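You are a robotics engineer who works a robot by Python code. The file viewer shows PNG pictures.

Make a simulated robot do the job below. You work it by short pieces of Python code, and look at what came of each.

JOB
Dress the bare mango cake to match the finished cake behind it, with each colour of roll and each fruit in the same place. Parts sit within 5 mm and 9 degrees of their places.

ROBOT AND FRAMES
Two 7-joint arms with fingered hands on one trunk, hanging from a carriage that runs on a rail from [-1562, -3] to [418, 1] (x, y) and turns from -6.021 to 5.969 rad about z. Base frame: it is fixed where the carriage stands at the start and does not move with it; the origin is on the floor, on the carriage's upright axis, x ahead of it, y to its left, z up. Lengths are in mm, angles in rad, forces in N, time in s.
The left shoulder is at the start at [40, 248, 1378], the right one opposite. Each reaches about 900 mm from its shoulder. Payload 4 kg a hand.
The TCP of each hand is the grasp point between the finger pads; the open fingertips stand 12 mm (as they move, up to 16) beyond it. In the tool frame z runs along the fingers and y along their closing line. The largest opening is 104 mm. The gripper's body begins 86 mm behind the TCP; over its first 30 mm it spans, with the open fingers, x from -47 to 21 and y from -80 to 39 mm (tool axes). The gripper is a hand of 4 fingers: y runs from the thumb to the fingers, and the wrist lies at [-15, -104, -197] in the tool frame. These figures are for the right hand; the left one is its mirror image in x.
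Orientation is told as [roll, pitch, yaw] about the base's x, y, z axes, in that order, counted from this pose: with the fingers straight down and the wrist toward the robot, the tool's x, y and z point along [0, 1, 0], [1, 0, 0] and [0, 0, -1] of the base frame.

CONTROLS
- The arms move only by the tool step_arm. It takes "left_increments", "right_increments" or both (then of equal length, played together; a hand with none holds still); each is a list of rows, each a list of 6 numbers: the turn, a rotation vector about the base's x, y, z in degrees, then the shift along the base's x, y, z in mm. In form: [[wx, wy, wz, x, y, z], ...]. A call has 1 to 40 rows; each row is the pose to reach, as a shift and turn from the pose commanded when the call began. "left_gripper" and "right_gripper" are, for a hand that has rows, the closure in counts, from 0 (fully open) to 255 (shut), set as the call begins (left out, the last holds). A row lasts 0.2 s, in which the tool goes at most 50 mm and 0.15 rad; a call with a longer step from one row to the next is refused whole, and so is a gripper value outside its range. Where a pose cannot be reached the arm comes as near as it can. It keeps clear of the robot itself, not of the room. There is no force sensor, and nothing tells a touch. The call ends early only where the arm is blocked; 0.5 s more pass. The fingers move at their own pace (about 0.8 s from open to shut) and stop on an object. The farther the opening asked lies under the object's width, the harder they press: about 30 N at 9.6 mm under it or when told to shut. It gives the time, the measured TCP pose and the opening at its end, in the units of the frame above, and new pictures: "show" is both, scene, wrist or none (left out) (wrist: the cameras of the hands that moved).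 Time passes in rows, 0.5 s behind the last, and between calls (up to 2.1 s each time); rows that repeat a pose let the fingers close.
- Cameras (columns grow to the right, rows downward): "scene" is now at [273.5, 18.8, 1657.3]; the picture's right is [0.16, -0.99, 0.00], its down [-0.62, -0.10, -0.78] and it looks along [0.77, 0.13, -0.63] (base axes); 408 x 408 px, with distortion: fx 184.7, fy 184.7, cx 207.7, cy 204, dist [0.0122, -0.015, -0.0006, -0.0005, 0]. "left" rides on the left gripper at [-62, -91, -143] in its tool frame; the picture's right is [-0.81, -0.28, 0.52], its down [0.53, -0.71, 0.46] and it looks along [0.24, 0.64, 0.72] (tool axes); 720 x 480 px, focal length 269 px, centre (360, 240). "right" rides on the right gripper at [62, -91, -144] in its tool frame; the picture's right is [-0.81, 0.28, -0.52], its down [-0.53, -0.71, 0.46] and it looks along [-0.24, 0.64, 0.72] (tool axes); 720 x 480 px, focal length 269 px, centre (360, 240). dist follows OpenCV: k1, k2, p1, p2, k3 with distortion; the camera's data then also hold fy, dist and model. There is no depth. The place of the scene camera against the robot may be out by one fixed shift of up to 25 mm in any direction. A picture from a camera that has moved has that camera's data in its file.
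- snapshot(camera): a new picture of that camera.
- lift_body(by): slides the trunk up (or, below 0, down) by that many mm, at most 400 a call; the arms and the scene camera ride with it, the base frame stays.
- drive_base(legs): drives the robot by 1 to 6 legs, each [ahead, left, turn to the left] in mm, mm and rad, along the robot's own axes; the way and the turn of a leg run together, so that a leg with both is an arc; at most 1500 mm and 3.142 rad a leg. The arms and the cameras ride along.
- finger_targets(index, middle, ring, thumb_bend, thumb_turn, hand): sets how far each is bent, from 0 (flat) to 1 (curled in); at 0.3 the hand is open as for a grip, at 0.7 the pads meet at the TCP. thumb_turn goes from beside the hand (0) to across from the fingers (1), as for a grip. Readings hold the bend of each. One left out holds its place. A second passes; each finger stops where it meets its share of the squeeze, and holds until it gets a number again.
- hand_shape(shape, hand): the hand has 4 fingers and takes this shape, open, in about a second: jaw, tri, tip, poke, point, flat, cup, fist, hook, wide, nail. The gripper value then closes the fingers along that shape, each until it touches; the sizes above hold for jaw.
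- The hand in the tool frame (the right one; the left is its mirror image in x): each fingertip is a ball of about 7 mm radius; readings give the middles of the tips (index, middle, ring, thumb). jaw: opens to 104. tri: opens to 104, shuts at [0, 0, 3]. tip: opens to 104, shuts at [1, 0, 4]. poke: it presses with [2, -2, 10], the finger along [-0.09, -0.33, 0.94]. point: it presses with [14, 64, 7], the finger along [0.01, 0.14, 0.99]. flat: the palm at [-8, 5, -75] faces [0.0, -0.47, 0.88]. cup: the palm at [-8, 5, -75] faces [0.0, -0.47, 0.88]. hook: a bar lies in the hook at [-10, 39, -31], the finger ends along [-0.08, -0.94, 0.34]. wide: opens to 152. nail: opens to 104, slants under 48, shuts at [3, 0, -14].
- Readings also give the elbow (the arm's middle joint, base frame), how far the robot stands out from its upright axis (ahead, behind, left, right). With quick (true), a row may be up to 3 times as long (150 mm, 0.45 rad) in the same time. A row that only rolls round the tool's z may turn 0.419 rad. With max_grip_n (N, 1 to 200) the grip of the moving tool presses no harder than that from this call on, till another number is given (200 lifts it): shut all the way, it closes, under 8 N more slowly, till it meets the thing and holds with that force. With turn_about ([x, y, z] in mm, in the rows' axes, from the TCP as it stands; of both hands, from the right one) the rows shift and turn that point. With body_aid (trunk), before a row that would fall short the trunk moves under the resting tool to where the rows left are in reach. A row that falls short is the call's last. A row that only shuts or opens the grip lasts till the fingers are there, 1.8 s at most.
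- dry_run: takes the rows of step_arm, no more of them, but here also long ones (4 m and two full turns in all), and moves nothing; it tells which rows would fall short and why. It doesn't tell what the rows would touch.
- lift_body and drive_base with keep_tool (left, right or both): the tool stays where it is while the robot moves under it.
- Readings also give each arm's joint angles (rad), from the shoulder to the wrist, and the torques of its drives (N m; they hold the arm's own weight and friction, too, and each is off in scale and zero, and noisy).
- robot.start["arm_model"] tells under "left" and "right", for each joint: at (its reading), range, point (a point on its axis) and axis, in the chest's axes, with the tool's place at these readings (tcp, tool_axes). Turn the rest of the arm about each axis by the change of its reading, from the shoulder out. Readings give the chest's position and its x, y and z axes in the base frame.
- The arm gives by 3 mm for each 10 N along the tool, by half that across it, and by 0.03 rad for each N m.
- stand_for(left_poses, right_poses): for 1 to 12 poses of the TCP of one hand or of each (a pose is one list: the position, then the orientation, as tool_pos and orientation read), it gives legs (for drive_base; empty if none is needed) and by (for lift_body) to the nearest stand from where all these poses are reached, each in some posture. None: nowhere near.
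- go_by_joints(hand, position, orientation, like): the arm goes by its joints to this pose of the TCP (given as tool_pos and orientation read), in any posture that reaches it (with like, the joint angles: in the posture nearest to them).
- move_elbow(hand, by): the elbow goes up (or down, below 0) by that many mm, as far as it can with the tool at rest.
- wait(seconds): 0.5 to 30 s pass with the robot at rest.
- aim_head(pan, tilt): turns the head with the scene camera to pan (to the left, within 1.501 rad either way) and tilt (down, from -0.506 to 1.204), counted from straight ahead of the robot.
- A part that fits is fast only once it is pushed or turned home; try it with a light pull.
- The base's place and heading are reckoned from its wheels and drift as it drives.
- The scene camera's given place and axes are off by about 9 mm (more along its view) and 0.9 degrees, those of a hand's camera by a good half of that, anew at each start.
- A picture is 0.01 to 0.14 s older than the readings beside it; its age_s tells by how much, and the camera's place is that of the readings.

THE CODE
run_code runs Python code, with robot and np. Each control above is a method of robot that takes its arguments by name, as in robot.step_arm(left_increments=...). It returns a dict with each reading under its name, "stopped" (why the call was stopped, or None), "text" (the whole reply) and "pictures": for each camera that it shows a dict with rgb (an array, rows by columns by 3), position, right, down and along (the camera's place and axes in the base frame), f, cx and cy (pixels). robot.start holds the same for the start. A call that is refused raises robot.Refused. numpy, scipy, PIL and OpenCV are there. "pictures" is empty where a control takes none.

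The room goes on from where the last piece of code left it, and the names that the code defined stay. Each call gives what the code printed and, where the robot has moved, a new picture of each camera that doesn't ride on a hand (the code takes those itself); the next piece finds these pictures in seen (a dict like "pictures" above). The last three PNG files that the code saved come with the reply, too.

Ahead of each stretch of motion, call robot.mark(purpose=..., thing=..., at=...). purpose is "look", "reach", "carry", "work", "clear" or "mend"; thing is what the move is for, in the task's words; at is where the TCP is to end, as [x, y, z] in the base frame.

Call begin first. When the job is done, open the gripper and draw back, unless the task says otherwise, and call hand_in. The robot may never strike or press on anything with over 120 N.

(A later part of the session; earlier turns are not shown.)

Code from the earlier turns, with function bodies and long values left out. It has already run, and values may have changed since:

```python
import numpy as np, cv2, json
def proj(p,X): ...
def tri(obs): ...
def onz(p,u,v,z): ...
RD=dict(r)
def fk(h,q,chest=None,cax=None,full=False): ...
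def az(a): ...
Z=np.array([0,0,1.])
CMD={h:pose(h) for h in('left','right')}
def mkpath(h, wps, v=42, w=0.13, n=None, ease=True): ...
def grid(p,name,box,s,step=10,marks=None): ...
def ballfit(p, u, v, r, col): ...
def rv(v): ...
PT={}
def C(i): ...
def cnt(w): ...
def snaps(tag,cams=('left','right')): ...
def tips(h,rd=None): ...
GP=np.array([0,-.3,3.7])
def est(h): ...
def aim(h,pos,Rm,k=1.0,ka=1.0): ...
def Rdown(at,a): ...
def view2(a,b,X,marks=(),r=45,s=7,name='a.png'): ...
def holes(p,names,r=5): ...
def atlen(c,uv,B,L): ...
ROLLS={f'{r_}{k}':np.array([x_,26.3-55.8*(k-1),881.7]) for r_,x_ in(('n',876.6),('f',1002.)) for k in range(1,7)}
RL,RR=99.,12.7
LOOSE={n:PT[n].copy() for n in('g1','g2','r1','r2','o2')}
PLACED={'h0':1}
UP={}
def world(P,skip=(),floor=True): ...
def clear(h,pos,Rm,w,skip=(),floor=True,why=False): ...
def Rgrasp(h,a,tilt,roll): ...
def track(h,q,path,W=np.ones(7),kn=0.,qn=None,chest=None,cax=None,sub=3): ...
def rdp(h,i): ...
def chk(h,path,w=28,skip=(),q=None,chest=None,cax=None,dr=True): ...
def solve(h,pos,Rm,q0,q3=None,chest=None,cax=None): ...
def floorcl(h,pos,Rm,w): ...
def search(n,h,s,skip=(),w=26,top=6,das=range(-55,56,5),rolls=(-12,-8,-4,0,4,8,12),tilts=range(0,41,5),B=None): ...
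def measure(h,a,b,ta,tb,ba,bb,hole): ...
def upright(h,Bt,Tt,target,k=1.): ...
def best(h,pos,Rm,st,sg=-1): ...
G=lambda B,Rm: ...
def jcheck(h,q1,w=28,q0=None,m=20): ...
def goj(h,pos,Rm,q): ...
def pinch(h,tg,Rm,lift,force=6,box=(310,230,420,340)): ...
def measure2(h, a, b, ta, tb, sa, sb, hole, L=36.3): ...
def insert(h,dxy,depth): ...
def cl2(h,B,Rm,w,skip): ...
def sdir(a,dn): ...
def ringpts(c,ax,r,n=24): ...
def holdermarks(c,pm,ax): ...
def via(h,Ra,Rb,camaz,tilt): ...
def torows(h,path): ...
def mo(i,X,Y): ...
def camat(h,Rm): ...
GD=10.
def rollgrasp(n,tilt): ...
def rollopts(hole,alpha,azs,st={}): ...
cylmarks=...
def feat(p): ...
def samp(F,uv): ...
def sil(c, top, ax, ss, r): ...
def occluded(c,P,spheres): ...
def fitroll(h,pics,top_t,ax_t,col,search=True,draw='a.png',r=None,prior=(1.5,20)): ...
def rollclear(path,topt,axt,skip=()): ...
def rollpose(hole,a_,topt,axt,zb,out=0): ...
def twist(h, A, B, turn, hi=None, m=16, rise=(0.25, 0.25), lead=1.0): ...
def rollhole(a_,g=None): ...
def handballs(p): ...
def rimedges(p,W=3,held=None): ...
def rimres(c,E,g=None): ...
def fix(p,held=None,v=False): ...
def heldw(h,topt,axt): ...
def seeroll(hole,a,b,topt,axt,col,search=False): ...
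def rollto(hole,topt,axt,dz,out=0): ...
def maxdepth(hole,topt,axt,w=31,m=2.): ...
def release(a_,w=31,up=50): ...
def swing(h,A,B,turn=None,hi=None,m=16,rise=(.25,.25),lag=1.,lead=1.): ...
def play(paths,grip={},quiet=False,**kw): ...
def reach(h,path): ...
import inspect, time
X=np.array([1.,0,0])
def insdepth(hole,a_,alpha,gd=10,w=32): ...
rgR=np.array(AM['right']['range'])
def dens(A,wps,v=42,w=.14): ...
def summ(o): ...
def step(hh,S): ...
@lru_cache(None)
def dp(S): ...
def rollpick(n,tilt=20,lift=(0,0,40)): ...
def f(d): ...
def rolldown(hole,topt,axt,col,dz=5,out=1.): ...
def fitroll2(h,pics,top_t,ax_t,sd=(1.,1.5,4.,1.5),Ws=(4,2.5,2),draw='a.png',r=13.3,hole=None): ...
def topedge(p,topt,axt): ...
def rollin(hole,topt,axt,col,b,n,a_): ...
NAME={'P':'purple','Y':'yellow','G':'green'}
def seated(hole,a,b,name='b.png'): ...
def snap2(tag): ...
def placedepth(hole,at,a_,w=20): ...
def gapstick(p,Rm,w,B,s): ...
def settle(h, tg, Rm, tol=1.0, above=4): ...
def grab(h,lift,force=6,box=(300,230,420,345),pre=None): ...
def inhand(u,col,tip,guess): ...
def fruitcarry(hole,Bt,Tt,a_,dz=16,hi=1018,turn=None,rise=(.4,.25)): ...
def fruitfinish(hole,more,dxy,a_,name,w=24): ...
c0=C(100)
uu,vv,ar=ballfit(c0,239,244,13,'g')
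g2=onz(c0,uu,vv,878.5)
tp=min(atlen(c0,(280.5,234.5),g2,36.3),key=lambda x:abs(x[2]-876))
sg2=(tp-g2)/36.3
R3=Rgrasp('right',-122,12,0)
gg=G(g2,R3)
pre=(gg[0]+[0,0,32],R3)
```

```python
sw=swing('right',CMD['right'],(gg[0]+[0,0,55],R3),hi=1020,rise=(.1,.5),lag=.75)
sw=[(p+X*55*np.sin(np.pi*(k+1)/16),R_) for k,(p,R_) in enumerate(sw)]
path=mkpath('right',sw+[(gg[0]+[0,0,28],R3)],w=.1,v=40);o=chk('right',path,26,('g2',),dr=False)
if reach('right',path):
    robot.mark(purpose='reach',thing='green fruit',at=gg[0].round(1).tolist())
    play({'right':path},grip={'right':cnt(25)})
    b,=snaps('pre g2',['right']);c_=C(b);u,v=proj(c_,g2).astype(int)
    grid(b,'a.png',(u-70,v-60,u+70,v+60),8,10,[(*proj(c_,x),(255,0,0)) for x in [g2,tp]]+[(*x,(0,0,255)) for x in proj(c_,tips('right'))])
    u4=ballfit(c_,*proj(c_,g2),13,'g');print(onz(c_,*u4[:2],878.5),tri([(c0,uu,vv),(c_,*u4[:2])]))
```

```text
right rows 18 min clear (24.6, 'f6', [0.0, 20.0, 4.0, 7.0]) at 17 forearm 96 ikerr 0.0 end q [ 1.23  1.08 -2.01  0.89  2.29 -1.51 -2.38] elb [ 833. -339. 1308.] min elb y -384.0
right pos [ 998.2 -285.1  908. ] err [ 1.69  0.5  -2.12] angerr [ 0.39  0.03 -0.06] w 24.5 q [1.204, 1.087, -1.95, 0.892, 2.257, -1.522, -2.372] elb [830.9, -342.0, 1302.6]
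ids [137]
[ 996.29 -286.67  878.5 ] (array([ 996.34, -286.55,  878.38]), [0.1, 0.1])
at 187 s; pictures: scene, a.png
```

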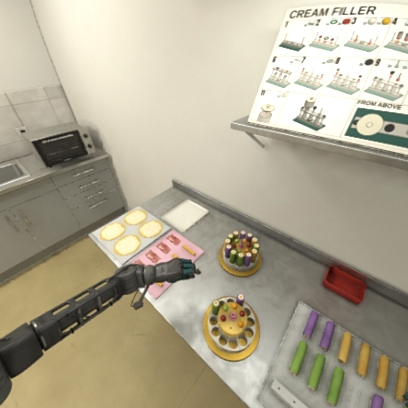

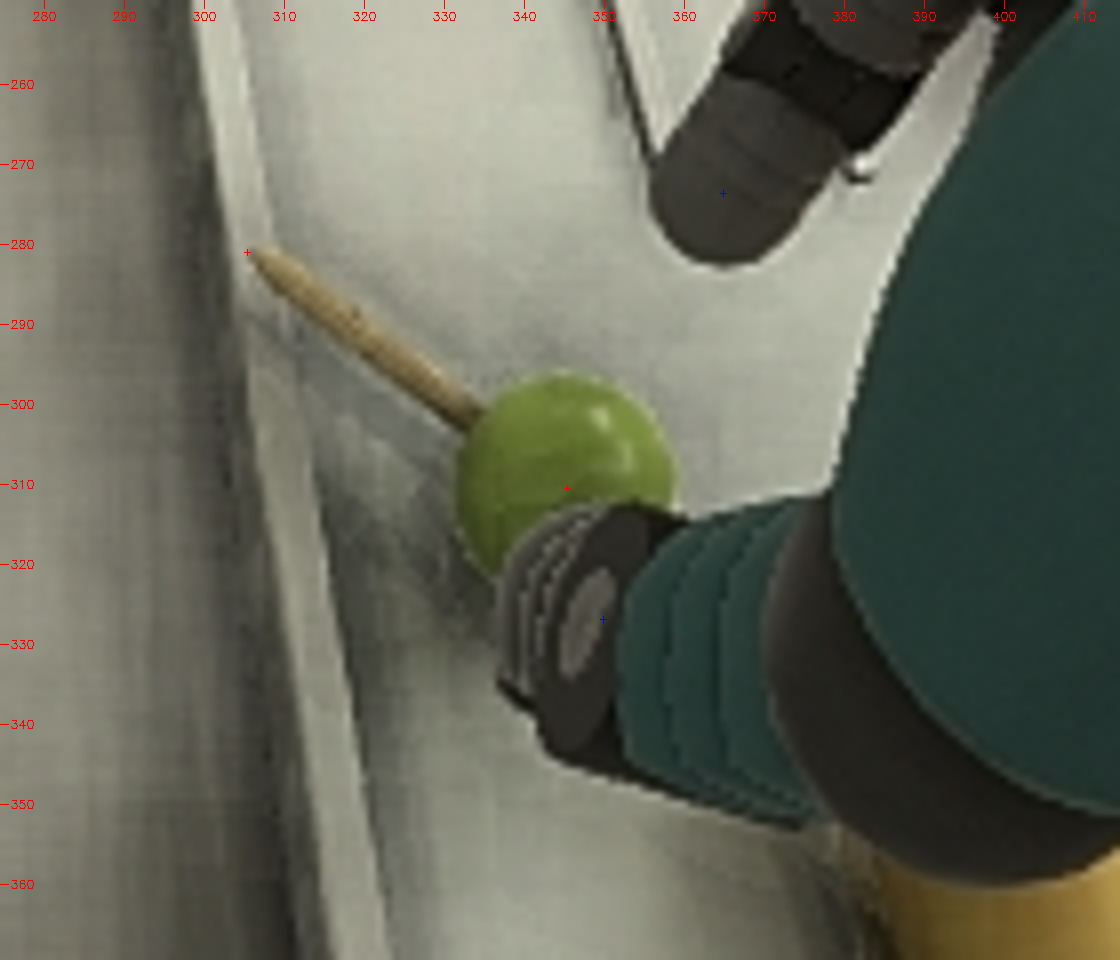

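```python
g2=np.array([996.3,-286.6,878.45]);LOOSE['g2']=g2;tg=G(g2+[0,0,.3],R3)[0]
p,e=settle('right',tg,R3,above=6)
c_=C(p);u3=ballfit(c_,*proj(c_,g2),15,'g');t,Rm=est('right');off=Rm.T@(onz(c_,*u3[:2],878.45)-t)-GP;print('ball in tool',off)
if np.hypot(off[0],off[2])<1.5 and abs(off[1])<3: g,u=grab('right',[0,0,30],pre=p)
```

```text
ids [138]
ids [139]
err [ 0.73 -0.45  1.52]
ball in tool [0.71 0.17 2.  ]
at 189 s; pictures: scene
```

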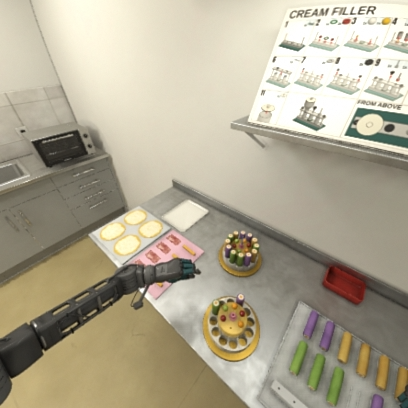

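```python
p0,Rc=CMD['right'];play({'right':[(p0+Rm@np.array([.6,0,1.8]),Rc)]},quiet=True)
p,=snaps('at',['right']);c_=C(p);u3=ballfit(c_,*proj(c_,g2),15,'g');t,Rm=est('right');off=Rm.T@(onz(c_,*u3[:2],878.45)-t)-GP;print('ball in tool',off)
if np.hypot(off[0],off[2])<1.6 and abs(off[1])<3: g,u=grab('right',[0,0,30],pre=p)
```

```text
ids [140]
ball in tool [ 0.27 -0.92 -1.61]
at 189 s; pictures: scene
```

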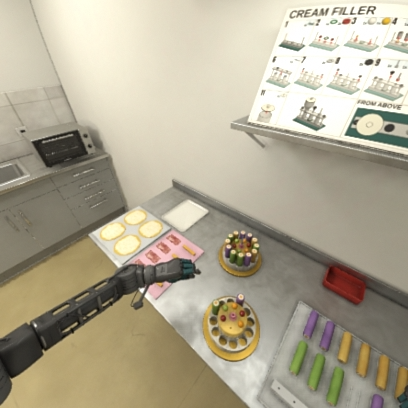

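```python
g,u=grab('right',[0,0,32],pre=p)
```

```text
ids [141]
ids [142]
width 18.8 18.7
at 192 s; pictures: scene, a.png
```

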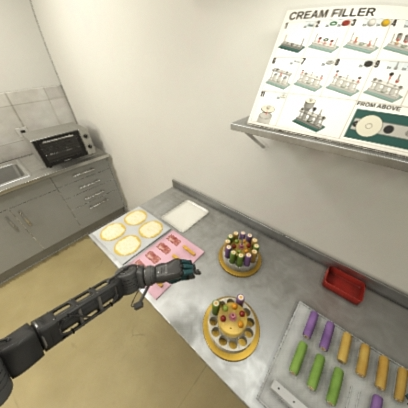

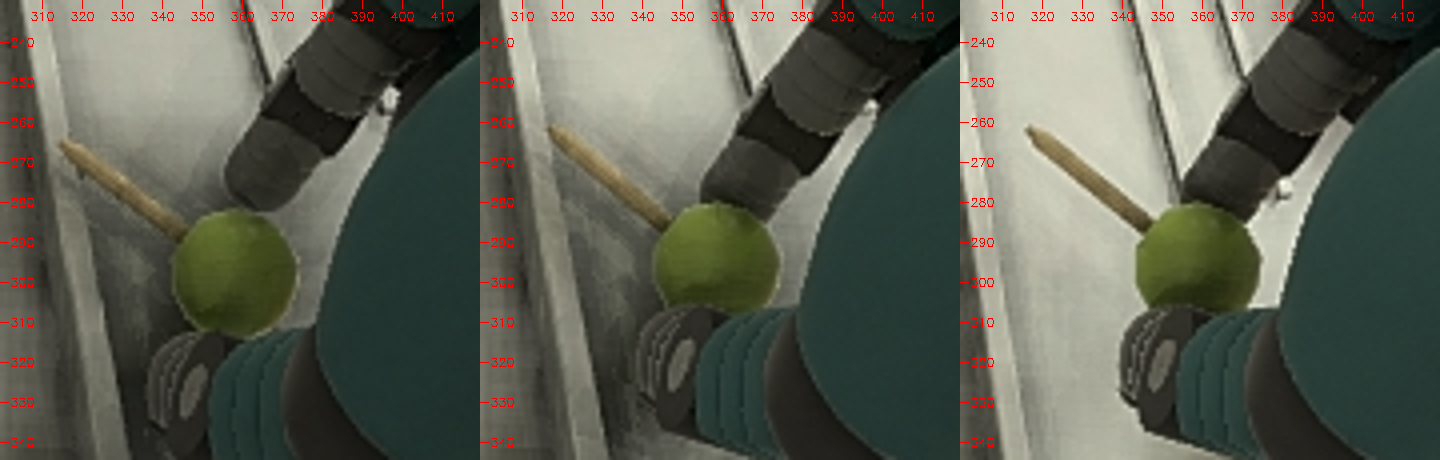

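```python
Bt,Tt=inhand(u,'g',(315.8,261.2),R3.T@sg2);at=(Tt-Bt)/36.3
def fruitcarry(hole,Bt,Tt,a_,dz=16,hi=1018,turn=None,rise=(.4,.25),bow=0,lag=1.):
    Rp=Rdown(Tt-Bt,a_);hv=(PT[hole]+[0,0,dz]-Rp@Tt,Rp);sw=swing('right',CMD['right'],hv,turn=turn,hi=hi,rise=rise,lag=lag)
    return mkpath('right',[(p+X*bow*np.sin(np.pi*(k+1)/16),R_) for k,(p,R_) in enumerate(sw)],w=.12)
for a_ in(0,10,20,40,60,70):
  for bow in(0,50):
    pp=fruitcarry('h180',Bt,Tt,a_,hi=1030,bow=bow,lag=1.2);ob=track('right',RD['right_joint angles'],pp)
    print(a_,bow,len(pp),summ(ob),placedepth('h180',at,a_),min(clear('right',p,R_,20,('g2',),True,True) for p,R_ in pp)[:2],'tip',min(min(v.min() for v in world((p+R_@Tt)[None],('g2',)).values()) for p,R_ in pp).round(1))
```

```text
[0.3  1.31 2.85] [0.93 0.29 0.23]
0 0 18 ('err 0.0 marg 0.27(j4) min|q6| 0.69 elby -437..-140 step 0.32', [1.0, 0.4, -1.9, 1.9, -0.3, -1.4, 0.2]) 16 (24.3, 'ph120') tip 16.0
0 50 17 ('err 0.0 marg 0.36(j4) min|q6| 0.65 elby -416..-142 step 0.35', [1.0, 0.4, -1.9, 1.9, -0.3, -1.4, 0.2]) 16 (24.3, 'ph120') tip 16.0
10 0 17 ('err 0.0 marg 0.28(j4) min|q6| 0.66 elby -435..-183 step 0.33', [1.0, 0.5, -1.8, 1.9, -0.4, -1.2, 0.1]) 21 (26.0, 'ph120') tip 16.0
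10 50 17 ('err 0.0 marg 0.37(j4) min|q6| 0.62 elby -414..-186 step 0.36', [0.9, 0.5, -1.8, 1.9, -0.4, -1.2, 0.1]) 21 (26.0, 'ph120') tip 16.0
20 0 17 ('err 0.0 marg 0.29(j4) min|q6| 0.63 elby -433..-225 step 0.33', [0.9, 0.6, -1.7, 2.0, -0.5, -1.0, -0.0]) 21 (27.2, 'ph120') tip 16.0
20 50 17 ('err 0.0 marg 0.38(j4) min|q6| 0.57 elby -412..-229 step 0.36', [0.9, 0.6, -1.7, 2.0, -0.5, -0.9, -0.0]) 21 (27.2, 'ph120') tip 16.0
40 0 17 ('err 0.0 marg 0.34(j4) min|q6| 0.39 elby -429..-290 step 0.32', [0.7, 0.8, -1.4, 2.0, -0.4, -0.4, -0.4]) 22 (29.6, 'ph120') tip 16.0
40 50 17 ('err 0.0 marg 0.43(j4) min|q6| 0.38 elby -407..-293 step 0.38', [0.6, 0.8, -1.4, 2.0, -0.3, -0.4, -0.5]) 22 (29.6, 'ph120') tip 16.0
60 0 17 ('err 0.0 marg 0.42(j4) min|q6| 0.02 elby -424..-278 step 0.20', [1.0, 0.8, -1.8, 1.8, 0.9, 0.1, -1.5]) 19 (32.6, 'ph120') tip 16.0
60 50 17 ('err 0.0 marg 0.50(j6) min|q6| 0.06 elby -403..-271 step 0.16', [1.1, 0.8, -1.9, 1.8, 1.1, 0.1, -1.7]) 19 (32.6, 'ph120') tip 15.1
70 0 18 ('err 0.0 marg 0.02(j7) min|q6| 0.28 elby -422..-299 step 0.40', [0.6, 0.8, -1.1, 1.7, 2.0, -0.5, -3.0]) 17 (33.1, 'phc') tip 16.0
70 50 18 ('err 0.0 marg 0.01(j7) min|q6| 0.32 elby -401..-299 step 0.38', [0.6, 0.8, -1.1, 1.7, 2.1, -0.5, -3.0]) 17 (33.0, 'f6') tip 13.8
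at 192 s; pictures: none, as the robot has not moved
```

```python
path=fruitcarry('h180',Bt,Tt,20,dz=13,hi=1030,bow=65,lag=1.2);o=chk('right',path,20,('g2',),dr=False)
if reach('right',path):
    robot.mark(purpose='carry',thing='green fruit',at=(path[-1][0]-[0,0,32]).round(1).tolist())
    play({'right':path})
    a,b=snap2('hover h180');holes(a,['h180'],3);holes(b,['h180'],5);fix(a);fix(b)
    t,Rm=est('right');cA,cB=view2(a,b,t+Rm@(Bt+Tt)/2-[0,0,8],[t+Rm@Tt,t+Rm@Bt,PT['h180']],r=45,s=8)
```

```text
right rows 17 min clear (24.7, 'ph120', [0.0, 17.0, 4.0, 7.0]) at 16 forearm 74 ikerr 0.0 end q [ 0.84  0.64 -1.69  1.95 -0.5  -0.94 -0.05] elb [ 815. -231. 1190.] min elb y -406.0
right pos [834.7 237.5 992.8] err [-0.44  1.54  0.02] angerr [0.09 0.07 0.13] w 18.4 q [0.805, 0.644, -1.642, 1.953, -0.501, -0.92, -0.08] elb [810.5, -233.9, 1178.9]
ids [143, 144]
fix left 137 edges 1 pts [-0.39 -0.6   0.26  0.01 -0.02 -0.04] med 0.23
fix right 226 edges 1 pts [ 0.5  -0.43 -0.16  0.06  0.    0.01] med 0.16
origins [(np.int64(540), np.int64(153)), (np.int64(282), np.int64(225))]
at 196 s; pictures: scene, a.png
```

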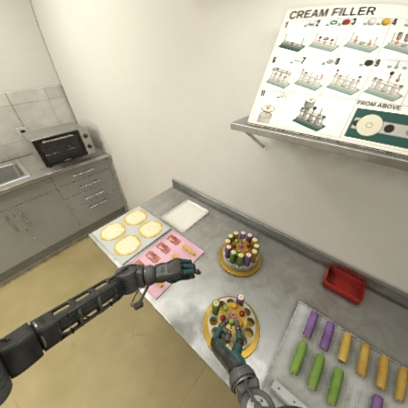

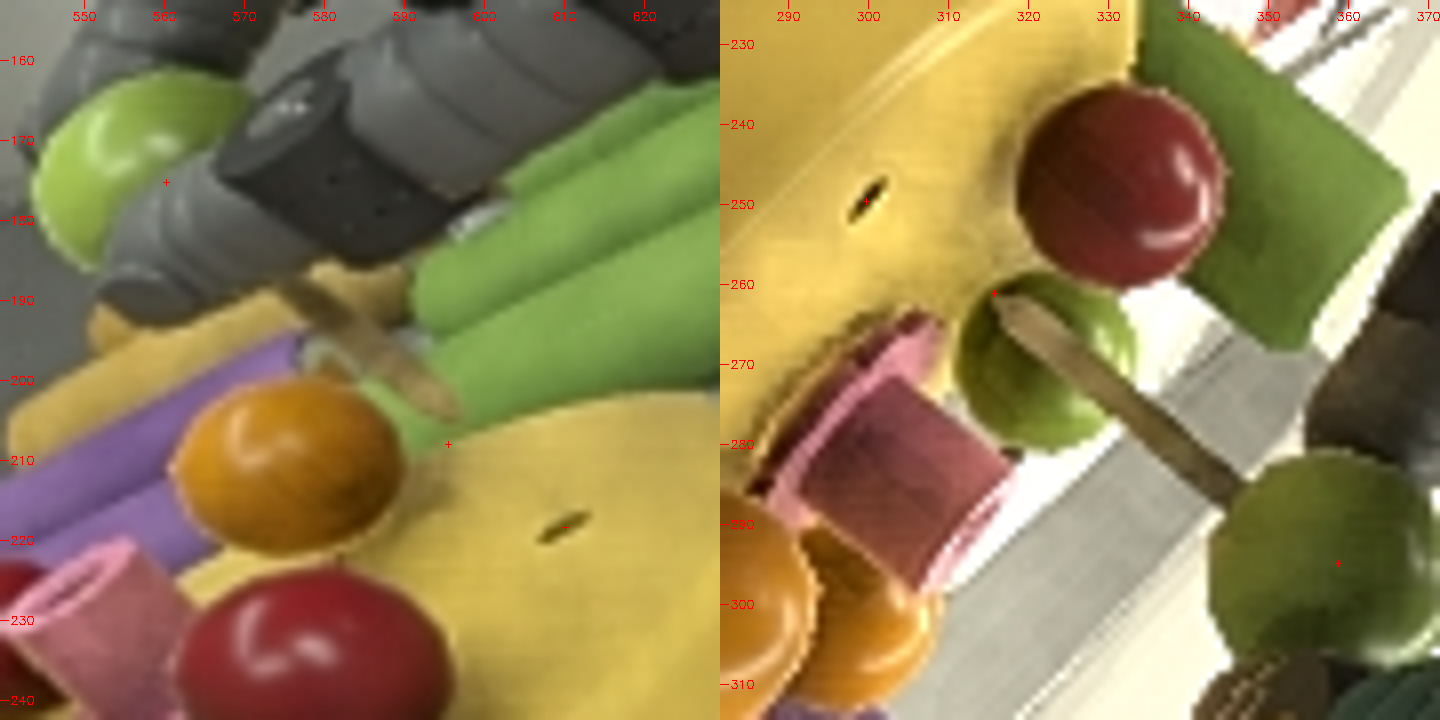

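```python
Bt,Tt=measure2('right',a,b,cA(461,420),cB(995,294),cA(305,303),cB(1232,492),PT['h180'])
play({'right':mkpath('right',[upright('right',Bt,Tt,PT['h180']+[0,0,3])],v=5)})
a,b=snap2('hover2 h180');fix(b)
t,Rm=est('right');print('pred',t+Rm@Tt-PT['h180']);cA,cB=view2(a,b,t+Rm@Tt+[0,0,6],[t+Rm@Tt,PT['h180']],r=30,s=12)
```

```text
tip-hole [-0.65 -0.22 13.77] [0.2, 0.2] dir [-0.08 -0.05 -1.  ] lean 5.2
right pos [834.2 234.  982.4] err [ 1.19 -0.31  0.6 ] angerr [ 0.28 -0.07  0.18] w 18.4 q [0.757, 0.63, -1.669, 1.899, -0.698, -0.929, 0.012] elb [799.7, -234.8, 1168.8]
ids [145, 146]
fix right 225 edges 0 pts [ 0.22 -0.37 -0.74  0.05 -0.02  0.02] med 0.18
pred [ 0.3  -1.49  2.99]
origins [(np.int64(571), np.int64(179)), (np.int64(293), np.int64(237))]
at 197 s; pictures: scene, a.png
```

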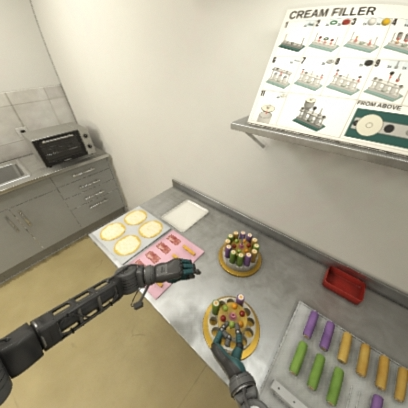

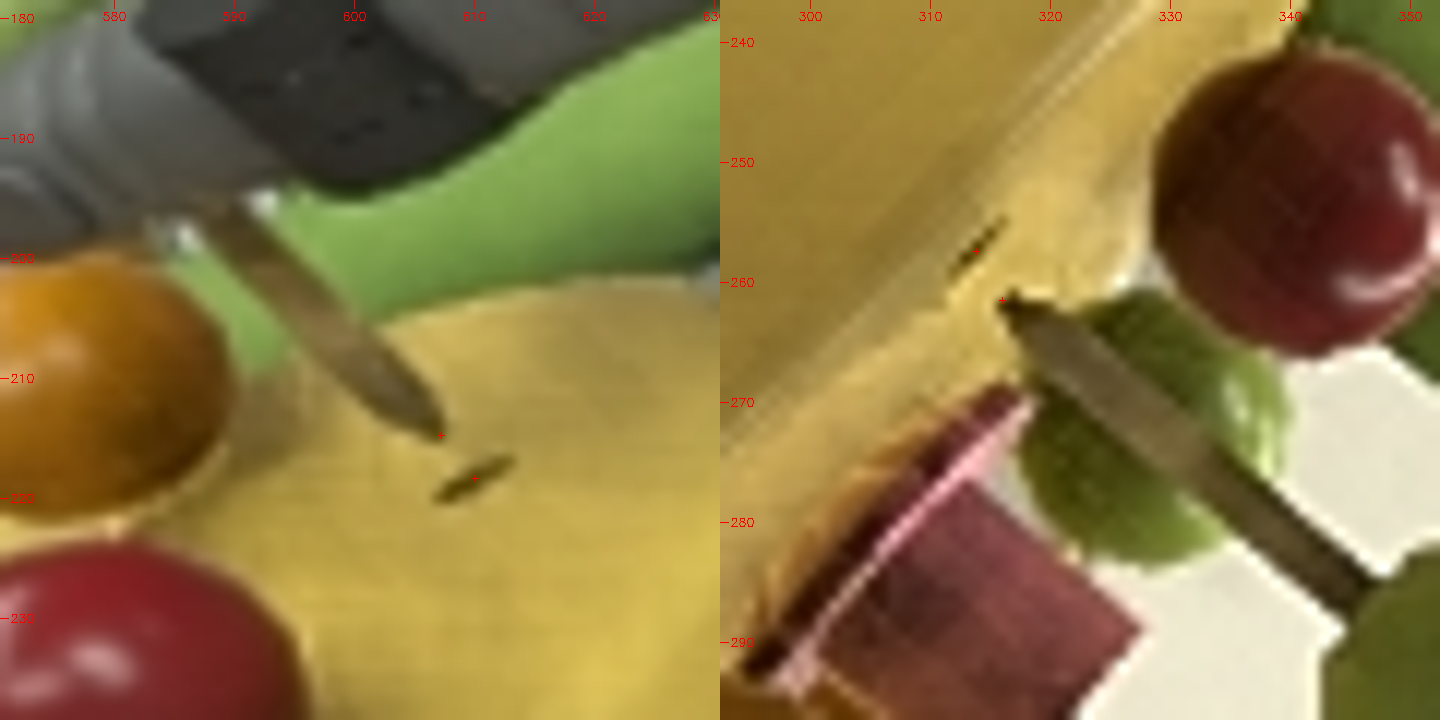

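```python
Xt,e_=tri([(C(a),*cA(443,438)),(C(b),*cB(1003,298))]);d=PT['h180']-Xt;print(-d,e_)
p0,Rc=CMD['right'];dd=np.r_[d[:2],0]*.9
play({'right':[(p0+dd-Z*z,Rc) for z in(.7,3.5,8,12)]},quiet=True)
a,b=snap2('in h180');fix(b);t,Rm=est('right');print('pred',t+Rm@Tt-PT['h180'],placedepth('h180',(Tt-Bt)/36.3,20,25))
cA,cB=view2(a,b,PT['h180']+[0,0,12],[t+Rm@Bt,PT['h180']],r=30,s=10)
```

```text
[ 0.28 -1.29  2.88] [0.1, 0.1]
ids [147, 148]
fix right 226 edges 0 pts [-0.38 -0.56 -0.33  0.05 -0.01  0.01] med 0.21
pred [ -1.11   0.47 -10.02] 20
origins [(np.int64(568), np.int64(177)), (np.int64(310), np.int64(254))]
at 198 s; pictures: scene, a.png
```

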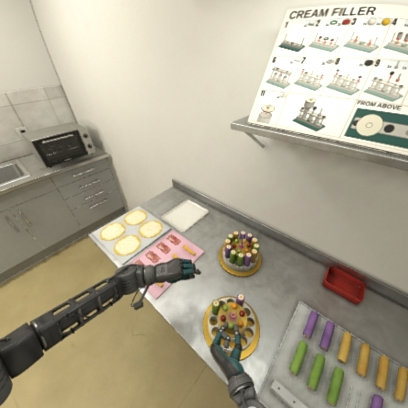

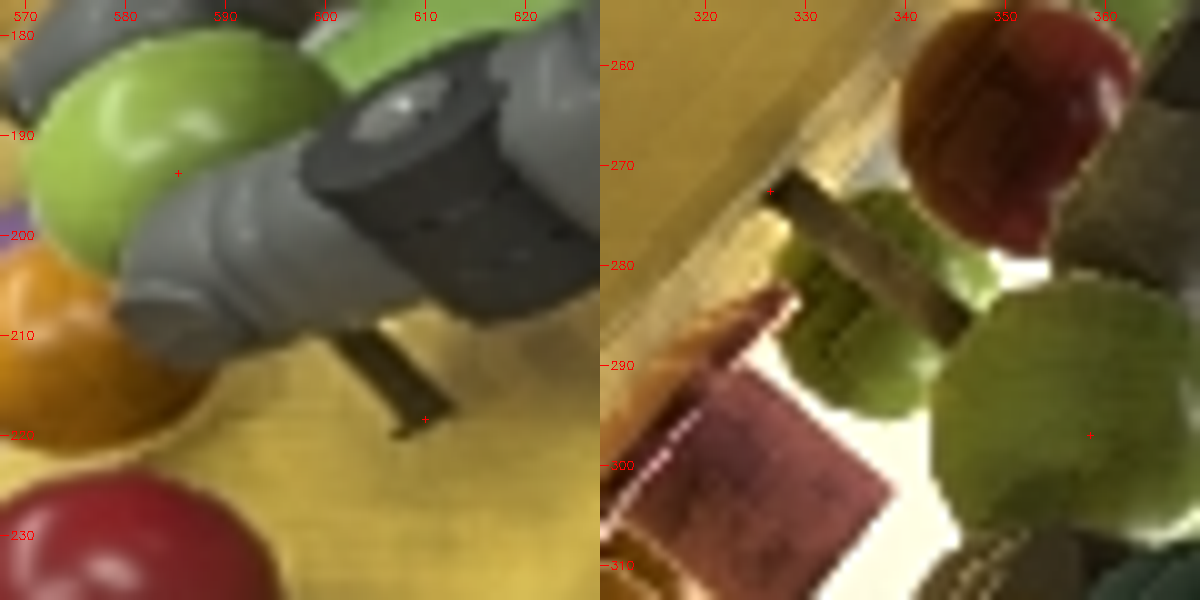

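```python
a,b=fruitfinish('h180',7,[.7,-.3],20,'green fruit',27);LOOSE.pop('g2')
```

```text
clear (3.8, 'ph120', [0.0, 20.0, 4.0, 7.0])
right pos [ 817.1  230.4 1013.9] err [0.56 1.38 1.1 ] angerr [ 0.16 -0.06  0.27] w 26.9 q [0.771, 0.653, -1.658, 2.014, -0.634, -0.991, -0.072] elb [806.8, -242.0, 1179.7]
ids [149, 150]
origins [(np.int64(550), np.int64(159)), (np.int64(231), np.int64(201))]
at 201 s; pictures: scene, a.png
```

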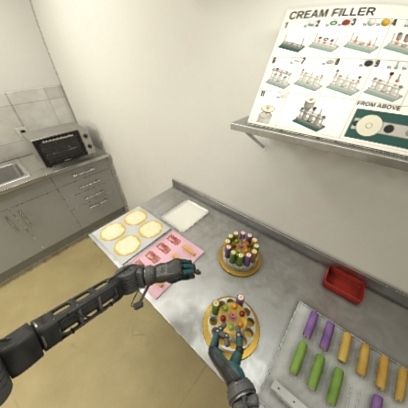

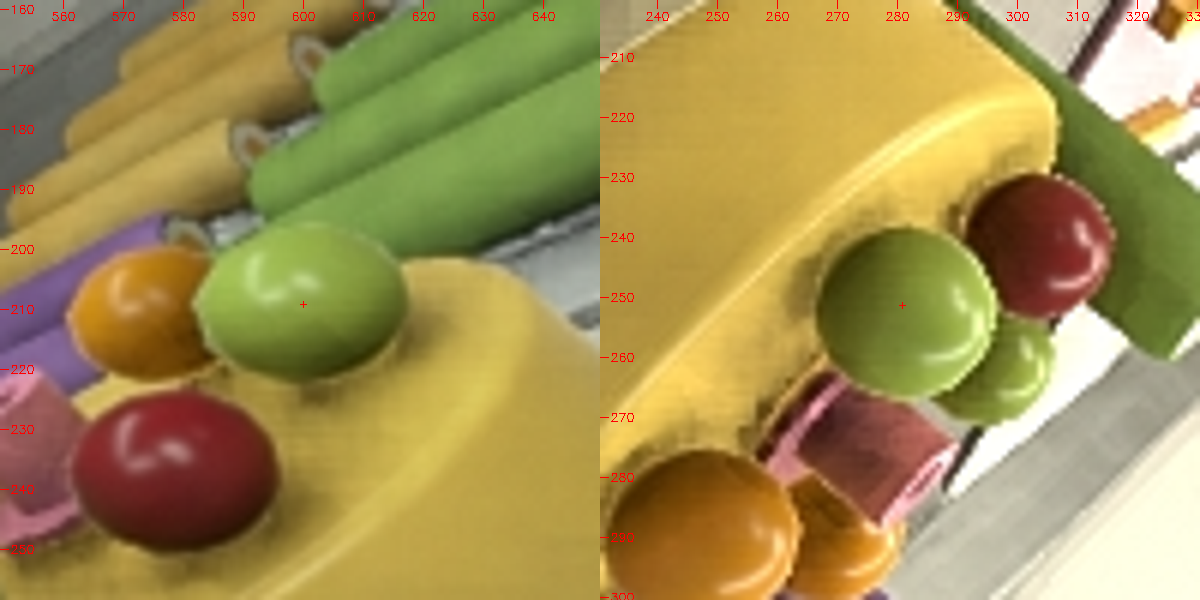

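```python
def rgrasp(n,tilt=20,roll=0):
    Rm=Rgrasp('right',0,tilt,roll);return ROLLS[n]+[GD+.7,0,0]-Rm@GP,Rm
def nomih(tilt,sg=2.5):
    t=np.radians(tilt+sg);ax=np.array([np.cos(t),0,np.sin(t)]);return GP-GD*ax,ax
def topre(A,n,tilt,roll,hi=1035,lead=1.,up=30):
    tg,Rg=rgrasp(n,tilt,roll);return dens(A,twist('right',A,(tg+[0,0,up+32],Rg),180,hi=max(hi,A[0][2]+3),rise=(.15,.45),lead=lead)+[(tg+[0,0,up],Rg)],w=.145)
def tohole(A,hole,a_,topt,axt,hi=1085,lead=1.,zb=968,out=4):
    hv=rollpose(hole,a_,topt,axt,zb,out);return dens(A,twist('right',A,hv,-180-max(a_,0),hi=hi,rise=(.55,.2),lead=lead),w=.145)
PLAN=[('f6',68,5),('n5',38,-20),('n3',-52,5),('f5',-82,5),('f2',-112,5),('f4',-22,40),('n2',-142,5),('n1',-172,-20),('f3',128,5),('f1',158,60)]
keep=(dict(UP),dict(ROLLS));q=np.array(RD['right_joint angles']);A=CMD['right']
for n,hole,a_ in PLAN:
    opts=[]
    for tilt in(20,25,30,35,40):
        for roll in(0,6,12):
            tg,Rg=rgrasp(n,tilt,roll);c_=clear('right',tg,Rg,32,(n,),True,True)
            if c_[0]<2: continue
            p1=topre(A,n,tilt,roll);p1=p1+[(tg,Rg),(tg+[0,0,40],Rg)];o1=track('right',q,p1);Q=np.array([x[0] for x in o1]);mg=np.minimum(Q-rgR[:,0],rgR[:,1]-Q).min()-max(x[1] for x in o1)
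            opts.append((min(mg,.33)-tilt*.001-roll*.002,tilt,roll,c_[:2],o1,p1))
    sc,tilt,roll,c_,o1,p1=max(opts,key=lambda x:x[0]);tt,ax=nomih(tilt);p2=tohole(p1[-1],hole,a_,tt,ax);end=rollpose(hole,a_,tt,ax,880)
    o2_=track('right',o1[-1][0],p2+[end,(end[0]+[0,0,50],end[1])])
    print(n,hole,a_,'tilt',tilt,'roll',roll,c_,'depth',insdepth(hole,a_,90-tilt-2.5),'\n   ',len(p1),summ(o1),'\n   ',len(p2),summ(o2_),rollclear(p2,tt,ax,(n,)),min(clear('right',p,R_,22,(n,),True,True) for p,R_ in p2)[:2])
    UP[hole]='x';ROLLS.pop(n);q=o2_[-1][0];A=(end[0]+[0,0,50],end[1])
UP.clear();UP.update(keep[0]);ROLLS.clear();ROLLS.update(keep[1])
```

```text
f6 68 5 tilt 20 roll 0 (4.3, 'f5') depth 27 
    31 ('err 0.0 marg 0.17(j7) min|q6| 0.94 elby -440..-248 step 0.18', [0.2, 1.2, -0.8, 1.8, 0.5, -1.7, 2.8]) 
    25 ('err 0.0 marg 0.19(j7) min|q6| 1.08 elby -425..-121 step 0.20', [1.0, 0.4, -1.7, 1.7, -0.3, -1.1, 0.4]) ((8.8, 'up98'), 24) (37.1, 'f5')
n5 38 -20 tilt 20 roll 0 (5.1, 'tray') depth 24 
    28 ('err 0.0 marg 0.01(j6) min|q6| 1.15 elby -408..-134 step 0.19', [-0.3, 0.5, -0.1, 2.1, -0.2, -2.0, 2.4]) 
    23 ('err 0.0 marg 0.00(j6) min|q6| 1.34 elby -380..-87 step 0.21', [0.7, 0.2, -1.3, 1.5, -0.5, -1.4, 0.2]) ((8.7, 'up8'), 22) (54.0, 'tray')
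n3 -52 5 tilt 20 roll 0 (4.3, 'n2') depth 24 
    25 ('err 0.0 marg 0.00(j6) min|q6| 1.42 elby -257..-98 step 0.13', [-0.1, 0.1, -0.2, 2.0, -0.7, -2.0, 2.2]) 
    25 ('err 0.0 marg 0.06(j6) min|q6| 0.91 elby -319..-221 step 0.22', [0.6, 0.7, -1.3, 2.0, -0.5, -1.0, 0.1]) ((21.4, 'ph300'), 24) (38.8, 'n2')
f5 -82 5 tilt 40 roll 0 (2.2, 'f4') depth 27 
    27 ('err 0.0 marg 0.34(j6) min|q6| 0.97 elby -380..-272 step 0.16', [-0.2, 0.5, -0.1, 1.8, -0.5, -1.6, 2.5]) 
    24 ('err 0.0 marg 0.19(j4) min|q6| 0.93 elby -392..-278 step 0.20', [0.6, 0.7, -1.2, 2.1, -0.0, -1.0, 0.0]) ((8.8, 'up-52'), 23) (38.7, 'f4')
f2 -112 5 tilt 25 roll 0 (3.8, 'f1') depth 31 
    27 ('err 0.0 marg 0.16(j6) min|q6| 1.02 elby -305..-142 step 0.13', [0.2, 0.0, -0.1, 1.5, -0.7, -1.8, 2.2]) 
    25 ('err 0.0 marg 0.20(j6) min|q6| 1.02 elby -305..-149 step 0.22', [0.5, 0.7, -1.3, 2.1, -0.5, -1.1, 0.1]) ((8.8, 'up-82'), 24) (39.2, 'f1')
f4 -22 40 tilt 40 roll 6 (3.2, 'tray') depth 31 
    28 ('err 0.0 marg 0.35(j6) min|q6| 1.08 elby -356..-276 step 0.16', [-0.1, 0.3, -0.1, 1.8, -0.5, -1.6, 2.5]) 
    28 ('err 0.0 marg 0.26(j4) min|q6| 0.09 elby -396..-243 step 0.34', [1.5, 0.8, -2.0, 1.8, 0.5, -0.1, -0.2]) ((8.1, 'up-52'), 26) (39.6, 'f3')
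n2 -142 5 tilt 20 roll 0 (4.3, 'n1') depth 31 
    31 ('err 0.0 marg 0.14(j2) min|q6| 0.15 elby -342..-114 step 0.20', [-0.1, -0.3, -0.1, 1.8, -1.0, -1.8, 2.1]) 
    25 ('err 0.0 marg 0.16(j2) min|q6| 0.97 elby -284..-122 step 0.23', [0.2, 0.5, -1.1, 2.1, -0.7, -1.0, -0.1]) ((8.8, 'up-112'), 24) (39.0, 'n1')
n1 -172 -20 tilt 35 roll 0 (3.3, 'rack') depth 31 
    27 ('err 0.0 marg 0.15(j2) min|q6| 1.01 elby -276..-114 step 0.16', [-0.1, -0.2, -0.3, 1.7, -1.1, -1.7, 2.4]) 
    22 ('err 0.0 marg 0.17(j2) min|q6| 1.29 elby -170..-119 step 0.19', [0.2, 0.0, -0.9, 1.9, -0.8, -1.4, -0.1]) ((8.8, 'up-142'), 21) (42.6, 'rack')
f3 128 5 tilt 40 roll 0 (5.3, 'tray') depth 26 
    25 ('err 0.0 marg 0.33(j2) min|q6| 1.31 elby -224..-148 step 0.15', [-0.0, -0.1, 0.0, 1.7, -1.0, -1.5, 2.3]) 
    24 ('err 0.0 marg 0.35(j2) min|q6| 1.01 elby -237..-147 step 0.20', [0.5, 0.3, -1.0, 1.8, -0.2, -1.1, -0.2]) ((8.5, 'up98'), 22) (53.7, 'tray')
f1 158 60 tilt 40 roll 0 (5.3, 'tray') depth 28 
    27 ('err 0.0 marg 0.17(j2) min|q6| 1.07 elby -195..-79 step 0.14', [0.2, -0.2, -0.1, 1.4, -1.1, -1.5, 2.4]) 
    30 ('err 0.0 marg 0.19(j2) min|q6| 0.00 elby -323..-86 step 0.27', [1.6, 0.6, -2.2, 1.9, 0.8, 0.0, -0.5]) ((8.7, 'up128'), 29) (49.0, 'up-82')
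at 201 s; pictures: none, as the robot has not moved
```

```python
def twist2(A,B,turn,hi,rise=(.55,.2),lead=1.,kp=1.,m=16):
    (p0,Ra),(p1,Rb)=A,B;za,zb=Ra[:,2],Rb[:,2];ax=np.cross(za,zb);an=np.arctan2(np.linalg.norm(ax),za@zb);ax=ax/max(np.linalg.norm(ax),1e-9)*np.degrees(an)
    M=(rv(ax)@Ra).T@Rb;ph=np.degrees(np.arctan2(M[1,0],M[0,0]));ph+=360*round((turn-ph)/360);out=[];sm=lambda x:np.sin(np.clip(x,0,1)*np.pi/2)
    for s in np.linspace(0,1,m+1)[1:]:
        u=(s*s*(3-2*s)*.6+.4*s)**lead;p=p0+(p1-p0)*u;p[2]=min(p0[2]+(hi-p0[2])*sm(s/rise[0]),p1[2]+(hi-p1[2])*sm((1-s)/rise[1]))
        out.append((p,rv(ax*(1-(1-s)**kp))@Ra@rv([0,0,ph*s])))
    return out
def tohole(A,hole,a_,topt,axt,hi=1080,lead=1.,zb=978,out=3,kp=1.5):
    hv=rollpose(hole,a_,topt,axt,zb,out);return dens(A,twist2(A,hv,-180-max(a_,0),hi,lead=lead,kp=kp),w=.145)
def margin(o):
    Q=np.array([x[0] for x in o]);return np.minimum(Q-rgR[:,0],rgR[:,1]-Q).min()-max(x[1] for x in o)
def planroll(n,hole,a_,tilts=(20,27,34,40),rolls=(0,8),q3s=(-.9,-.6,-.3,0,.3),v=False):
    opts=[]
    for tilt in tilts:
        for roll in rolls:
            tg,Rg=rgrasp(n,tilt,roll);c_=clear('right',tg,Rg,32,(n,),True,True)
            if c_[0]<2: continue
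            tt,ax=nomih(tilt);A=(tg+[0,0,40],Rg);end=rollpose(hole,a_,tt,ax,880);p2=tohole(A,hole,a_,tt,ax)
            for q3 in q3s:
                q0=solve('right',tg+[0,0,35],Rg,[0,.2,q3,1.8,-.6,-1.6,2.2],q3=q3)
                if np.minimum(q0-rgR[:,0],rgR[:,1]-q0).min()<.05 or np.linalg.norm(fk('right',q0)[0]-tg-[0,0,35])>.5: continue
                o=track('right',q0,[(tg,Rg),A]+p2[1::2]+[p2[-1],end],sub=2);ey=min(x[2][3][1] for x in o);q6=min(abs(x[0][5]) for x in o);q2=min(x[0][1] for x in o)
                opts.append((min(margin(o),.33)-tilt*.001-roll*.002-max(-390-ey,0)*.005-max(.35-q6,0)*.5-max(-.05-q2,0)*.5,tilt,roll,q0,c_[:2],o,p2))
    opts.sort(key=lambda x:-x[0])
    if v:
        for x in opts[:4]: print('   ',round(x[0],2),x[1],x[2],x[3].round(2),summ(x[5]))
    return opts[0]
t0=time.time();q=np.array(RD['right_joint angles'])
for n,hole,a_ in PLAN:
    sc,tilt,roll,q0,c_,o,p2=planroll(n,hole,a_);tt,ax=nomih(tilt)
    print(n,hole,a_,'tilt',tilt,'roll',roll,c_,'q0',q0.round(2),'\n   ',len(p2),summ(o),rollclear(p2,tt,ax,(n,)));jcheck('right',q0,32,q)
    UP[hole]='x';ROLLS.pop(n);end=rollpose(hole,a_,tt,ax,930);q=track('right',o[-1][0],[end])[-1][0]
UP.clear();UP.update(keep[0]);ROLLS.clear();ROLLS.update(keep[1]);print(time.time()-t0)
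```

```text
f6 68 5 tilt 40 roll 0 (2.2, 'f5') q0 [-0.22  0.08  0.3   1.86 -0.71 -1.3   2.17] 
    24 ('err 0.3 marg 0.28(j4) min|q6| 0.91 elby -319..-144 step 0.27', [0.6, 0.3, -1.1, 1.6, -0.1, -0.9, -0.2]) ((12.2, 'up98'), 23)
right joint path min clear (21.9, 'f6', [0.0, -24.0, 3.0, 8.0]) at 20 min z 919.0 min elb y -242.0 q [-0.22  0.08  0.3   1.86 -0.71 -1.3   2.17]
n5 38 -20 tilt 34 roll 0 (4.1, 'rack') q0 [-0.48  0.16 -0.    2.13 -0.71 -1.61  2.35] 
    22 ('err 0.3 marg 0.27(j4) min|q6| 1.19 elby -323..-93 step 0.27', [0.5, 0.1, -1.0, 1.4, -0.5, -1.2, 0.1]) ((12.0, 'up8'), 20)
right joint path min clear (8.4, 'ph240', [0.0, -26.0, 8.0, 4.0]) at 6 min z 913.0 min elb y -296.0 q [-0.48  0.16 -0.    2.13 -0.71 -1.61  2.35]
n3 -52 5 tilt 34 roll 0 (2.7, 'n2') q0 [-0.22  0.17 -0.3   1.97 -0.76 -1.85  2.48] 
    24 ('err 0.3 marg 0.15(j6) min|q6| 0.88 elby -322..-250 step 0.29', [0.6, 0.7, -1.3, 1.9, -0.2, -0.9, 0.1]) ((26.4, 'ph300'), 22)
right joint path min clear (6.3, 'up8', [0.0, 25.0, 0.0, 7.0]) at 5 min z 916.0 min elb y -253.0 q [-0.22  0.17 -0.3   1.97 -0.76 -1.85  2.48]
f5 -82 5 tilt 27 roll 0 (3.6, 'f4') q0 [-0.09  0.37  0.    1.8  -0.41 -1.72  2.25] 
    25 ('err 0.3 marg 0.24(j4) min|q6| 0.93 elby -388..-279 step 0.31', [0.4, 0.7, -1.2, 2.0, -0.5, -0.9, 0.1]) ((12.2, 'up-52'), 24)
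right joint path min clear (21.9, 'f5', [0.0, -24.0, 3.0, 8.0]) at 20 min z 920.0 min elb y -290.0 q [-0.09  0.37  0.    1.8  -0.41 -1.72  2.25]
f2 -112 5 tilt 27 roll 0 (2.4, 'n2') q0 [ 0.19 -0.12 -0.    1.53 -0.9  -1.68  2.17] 
    25 ('err 0.4 marg 0.28(j4) min|q6| 0.94 elby -304..-111 step 0.30', [0.3, 0.6, -1.1, 2.0, -0.6, -0.9, 0.0]) ((12.2, 'up-82'), 24)
right joint path min clear (21.9, 'f2', [0.0, -24.0, 3.0, 8.0]) at 20 min z 920.0 min elb y -282.0 q [ 0.19 -0.12 -0.    1.53 -0.9  -1.68  2.17]
f4 -22 40 tilt 40 roll 0 (2.2, 'f3') q0 [-0.03 -0.26  0.3   1.77 -1.07 -1.24  2.13] 
    27 ('err 2.0 marg 0.13(j2) min|q6| 0.12 elby -371..-114 step 0.40', [1.2, 0.8, -1.8, 1.7, 0.7, -0.1, -0.5]) ((11.9, 'up-52'), 25)
right joint path min clear (21.9, 'f4', [0.0, -24.0, 3.0, 8.0]) at 20 min z 919.0 min elb y -279.0 q [-0.03 -0.26  0.3   1.77 -1.07 -1.24  2.13]
n2 -142 5 tilt 34 roll 0 (2.7, 'n1') q0 [-0.15 -0.03 -0.3   1.85 -0.93 -1.81  2.43] 
    24 ('err 0.4 marg 0.19(j6) min|q6| 1.05 elby -287..-185 step 0.28', [0.4, 0.6, -1.2, 2.0, -0.4, -1.0, 0.1]) ((12.2, 'up-112'), 23)
right joint path min clear (8.0, 'up-52', [0.0, -26.0, 8.0, 4.0]) at 16 min z 919.0 min elb y -256.0 q [-0.15 -0.03 -0.3   1.85 -0.93 -1.81  2.43]
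n1 -172 -20 tilt 34 roll 0 (4.1, 'rack') q0 [-0.06 -0.18 -0.3   1.71 -1.05 -1.79  2.43] 
    22 ('err 0.3 marg 0.16(j6) min|q6| 1.34 elby -173..-128 step 0.28', [0.2, 0.1, -1.0, 1.7, -0.8, -1.3, 0.1]) ((12.2, 'up-142'), 21)
right joint path min clear (11.0, 'up-82', [0.0, -26.0, 8.0, 4.0]) at 13 min z 919.0 min elb y -251.0 q [-0.06 -0.18 -0.3   1.71 -1.05 -1.79  2.43]
f3 128 5 tilt 40 roll 8 (2.4, 'tray') q0 [-0.03  0.01 -0.    1.75 -0.77 -1.5   2.37] 
    25 ('err 0.3 marg 0.41(j4) min|q6| 1.03 elby -259..-146 step 0.27', [0.5, 0.3, -1.2, 1.7, -0.2, -1.0, -0.1]) ((12.0, 'up98'), 23)
right joint path min clear (-1.0, 'up-82', [0.0, -24.0, 3.0, 8.0]) at 7 min z 919.0 min elb y -185.0 q [-0.03  0.01 -0.    1.75 -0.77 -1.5   2.37]
f1 158 60 tilt 40 roll 0 (5.3, 'tray') q0 [ 0.23  0.   -0.3   1.42 -0.84 -1.72  2.55] 
    30 ('err 0.5 marg 0.28(j6) min|q6| 0.00 elby -343..-127 step 0.33', [1.4, 0.6, -2.1, 1.7, 0.1, 0.0, 0.1]) ((12.2, 'up128'), 29)
right joint path min clear (2.6, 'up-22', [0.0, -26.0, 8.0, 4.0]) at 10 min z 919.0 min elb y -159.0 q [ 0.23  0.   -0.3   1.42 -0.84 -1.72  2.55]
17.31634211540222
at 201 s; pictures: none, as the robot has not moved
```

```python
def gopre(n,tilt,roll,q0,col,up=45,minclear=14):
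    tg,Rg=rgrasp(n,tilt,roll);q1=solve('right',tg+[0,0,up],Rg,q0,q3=q0[2]);P=jcheck('right',q1,33)
    mc=min(clear('right',p,R_,33) for p,R_ in P)
    if mc<minclear: print('TOO NEAR');return None
    robot.mark(purpose='reach',thing=NAME[col]+' roll',at=tg.round(1).tolist())
    goj('right',tg+[0,0,up],Rg,q1);b,=snaps('pre '+n,['right']);c_=C(b);u,v=proj(c_,ROLLS[n]+[45,0,0]).astype(int)
    grid(b,'b.png',(u-110,v-70,u+110,v+70),4,20,cylmarks(c_,ROLLS[n],X,RL,13.3));return b
def rollpick(n,tilt,roll,col):
    tg,Rg=rgrasp(n,tilt,roll);tg=tg-[0,0,.2]
    play({'right':mkpath('right',[aim('right',tg,Rg,k=.3,ka=.5)],v=18)},grip={'right':cnt(33)},quiet=True)
    snaps('at',['right']);e=est('right')[0]-tg;print('err',e,RD['right_width'])
    if abs(e[2])>1.8 or abs(e[1])>2.2 or abs(e[0])>3:
        play({'right':[(CMD['right'][0]-.75*e,CMD['right'][1])]},quiet=True)
    play({'right':[CMD['right']]},grip={'right':255},max_grip_n=10,quiet=True)
    g,=snaps('grip',['right']);t,R_=est('right');print('tcp-target',t-tg,'w',RD['right_width']);w0=RD['right_width']
    ih0=R_.T@(ROLLS[n]-t);ihx=R_.T@X;p0,Rc=CMD['right'];l=Z*40.
    play({'right':[(p0+l*.15,Rc),(p0+l*.5,Rc),(p0+l,Rc)]},quiet=True);print('lifted width',RD['right_width'])
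    u,=snaps('lift',['right']);ax=rv([0,-6,0])@ihx;ax=ax if ax[2]>ihx[2] else rv([0,6,0])@ihx
    top=ih0+GD*(ihx-ax);top[1]=0;top,ax=fitroll2('right',[u],top,ax,col,sd=(.6,1.2,4,.8),Ws=(6,3,2));print(top,ax,'sag %.1f'%np.degrees(np.arcsin(-(est('right')[1]@ax)[2])),'top edge',topedge(u,top,ax))
    return top,ax,(RD['right_width']>17.5 and abs(RD['right_width']-w0)<1.5)
n,hole,a_,col='f6',68,5,'Y'
sc,tilt,roll,q0,c_,o,p2=planroll(n,hole,a_,tilts=(27,32,36),rolls=(0,5),v=True);print(tilt,roll,c_)
b=gopre(n,tilt,roll,q0,col)
```

```text
-0.04 36 0 [-0.2   0.1   0.3   1.86 -0.66 -1.37  2.1 ] ('err 0.3 marg 0.28(j4) min|q6| 0.90 elby -324..-146 step 0.28', [0.5, 0.3, -1.1, 1.6, -0.2, -0.9, -0.1])
    -0.05 36 5 [-0.23  0.15  0.3   1.89 -0.52 -1.39  2.14] ('err 0.3 marg 0.28(j4) min|q6| 0.90 elby -339..-147 step 0.28', [0.6, 0.3, -1.1, 1.6, -0.2, -0.9, -0.1])
    -0.05 32 0 [-0.17  0.12  0.3   1.85 -0.62 -1.44  2.04] ('err 0.3 marg 0.28(j4) min|q6| 0.89 elby -328..-148 step 0.29', [0.5, 0.3, -1.1, 1.6, -0.3, -0.9, -0.1])
    -0.06 32 5 [-0.2   0.18  0.3   1.88 -0.48 -1.45  2.08] ('err 0.3 marg 0.28(j4) min|q6| 0.90 elby -343..-149 step 0.29', [0.6, 0.3, -1.1, 1.6, -0.3, -0.9, -0.0])
36 0 (2.5, 'f5')
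right joint path min clear (30.8, 'f6', [0.0, -24.0, 3.0, 8.0]) at 20 min z 929.0 min elb y -245.0 q [-0.2   0.1   0.3   1.89 -0.65 -1.39  2.09]
right pos [1011.4 -252.8  929.8] err [-0.13  0.5   0.51] angerr [ 0.11 -0.04 -0.01] w 26.9 q [-0.236, 0.244, 0.211, 1.887, -0.553, -1.471, 2.201] elb [558.7, -286.7, 1063.5]
t 205.1
ids [151]
at 205 s; pictures: scene, b.png
```

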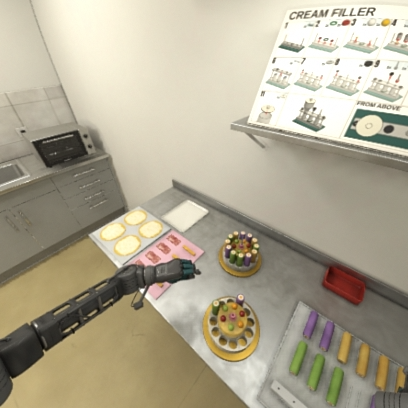

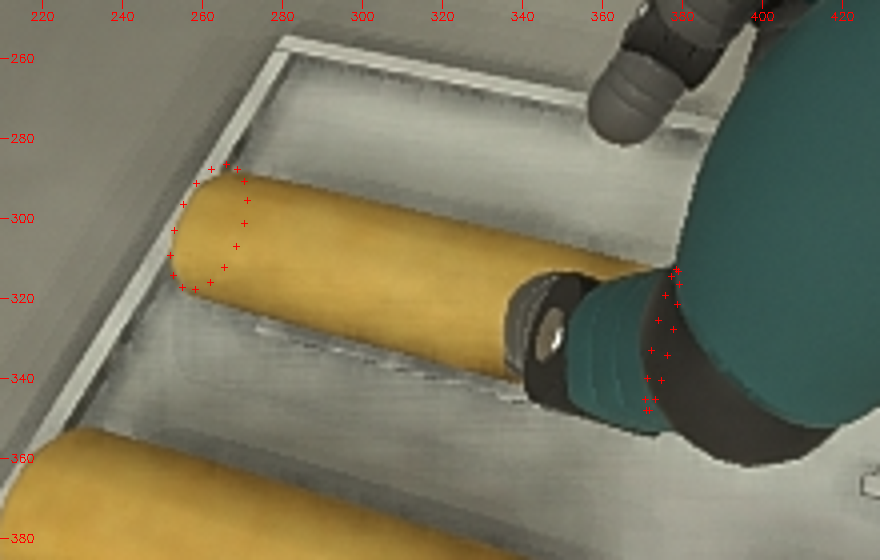

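```python
def seetray(n,b,col):
    t,Rm=est('right');tt,ax=fitroll2('right',[b],Rm.T@(ROLLS[n]-t),Rm.T@X,col,sd=(1.5,.7,.2,.6),draw='b.png');new=t+Rm@tt;print('tray shift',new-ROLLS[n],Rm@ax)
    if np.linalg.norm(new-ROLLS[n])<3: ROLLS[n]=np.r_[ROLLS[n][0],new[1:]]
seetray(n,b,col)
topt,axt,ok=rollpick(n,tilt,roll,col);print(ok)
```

```text
fit [-0.83  0.22 -0.    0.24  0.19] bottom sd [0.   0.36] inl 70 [70] lean 90.0 
tray shift [0.   0.79 0.22] [ 1.  0. -0.]
ids [152]
err [-0.17 -0.98 -0.88] 31.9
ids [153]
tcp-target [-0.1  -0.87 -0.77] w 23.9
lifted width 23.8
ids [154]
fit [-0.38  0.37 -0.29  0.92  0.21] bottom sd [0.16 0.92] inl 83 [83] lean 83.7 
[-7.06 -0.22 -4.43] [ 0.74 -0.01  0.67] sag 6.3 top edge 1.8000000000000078
True
at 209 s; pictures: scene, b.png, a.png
```

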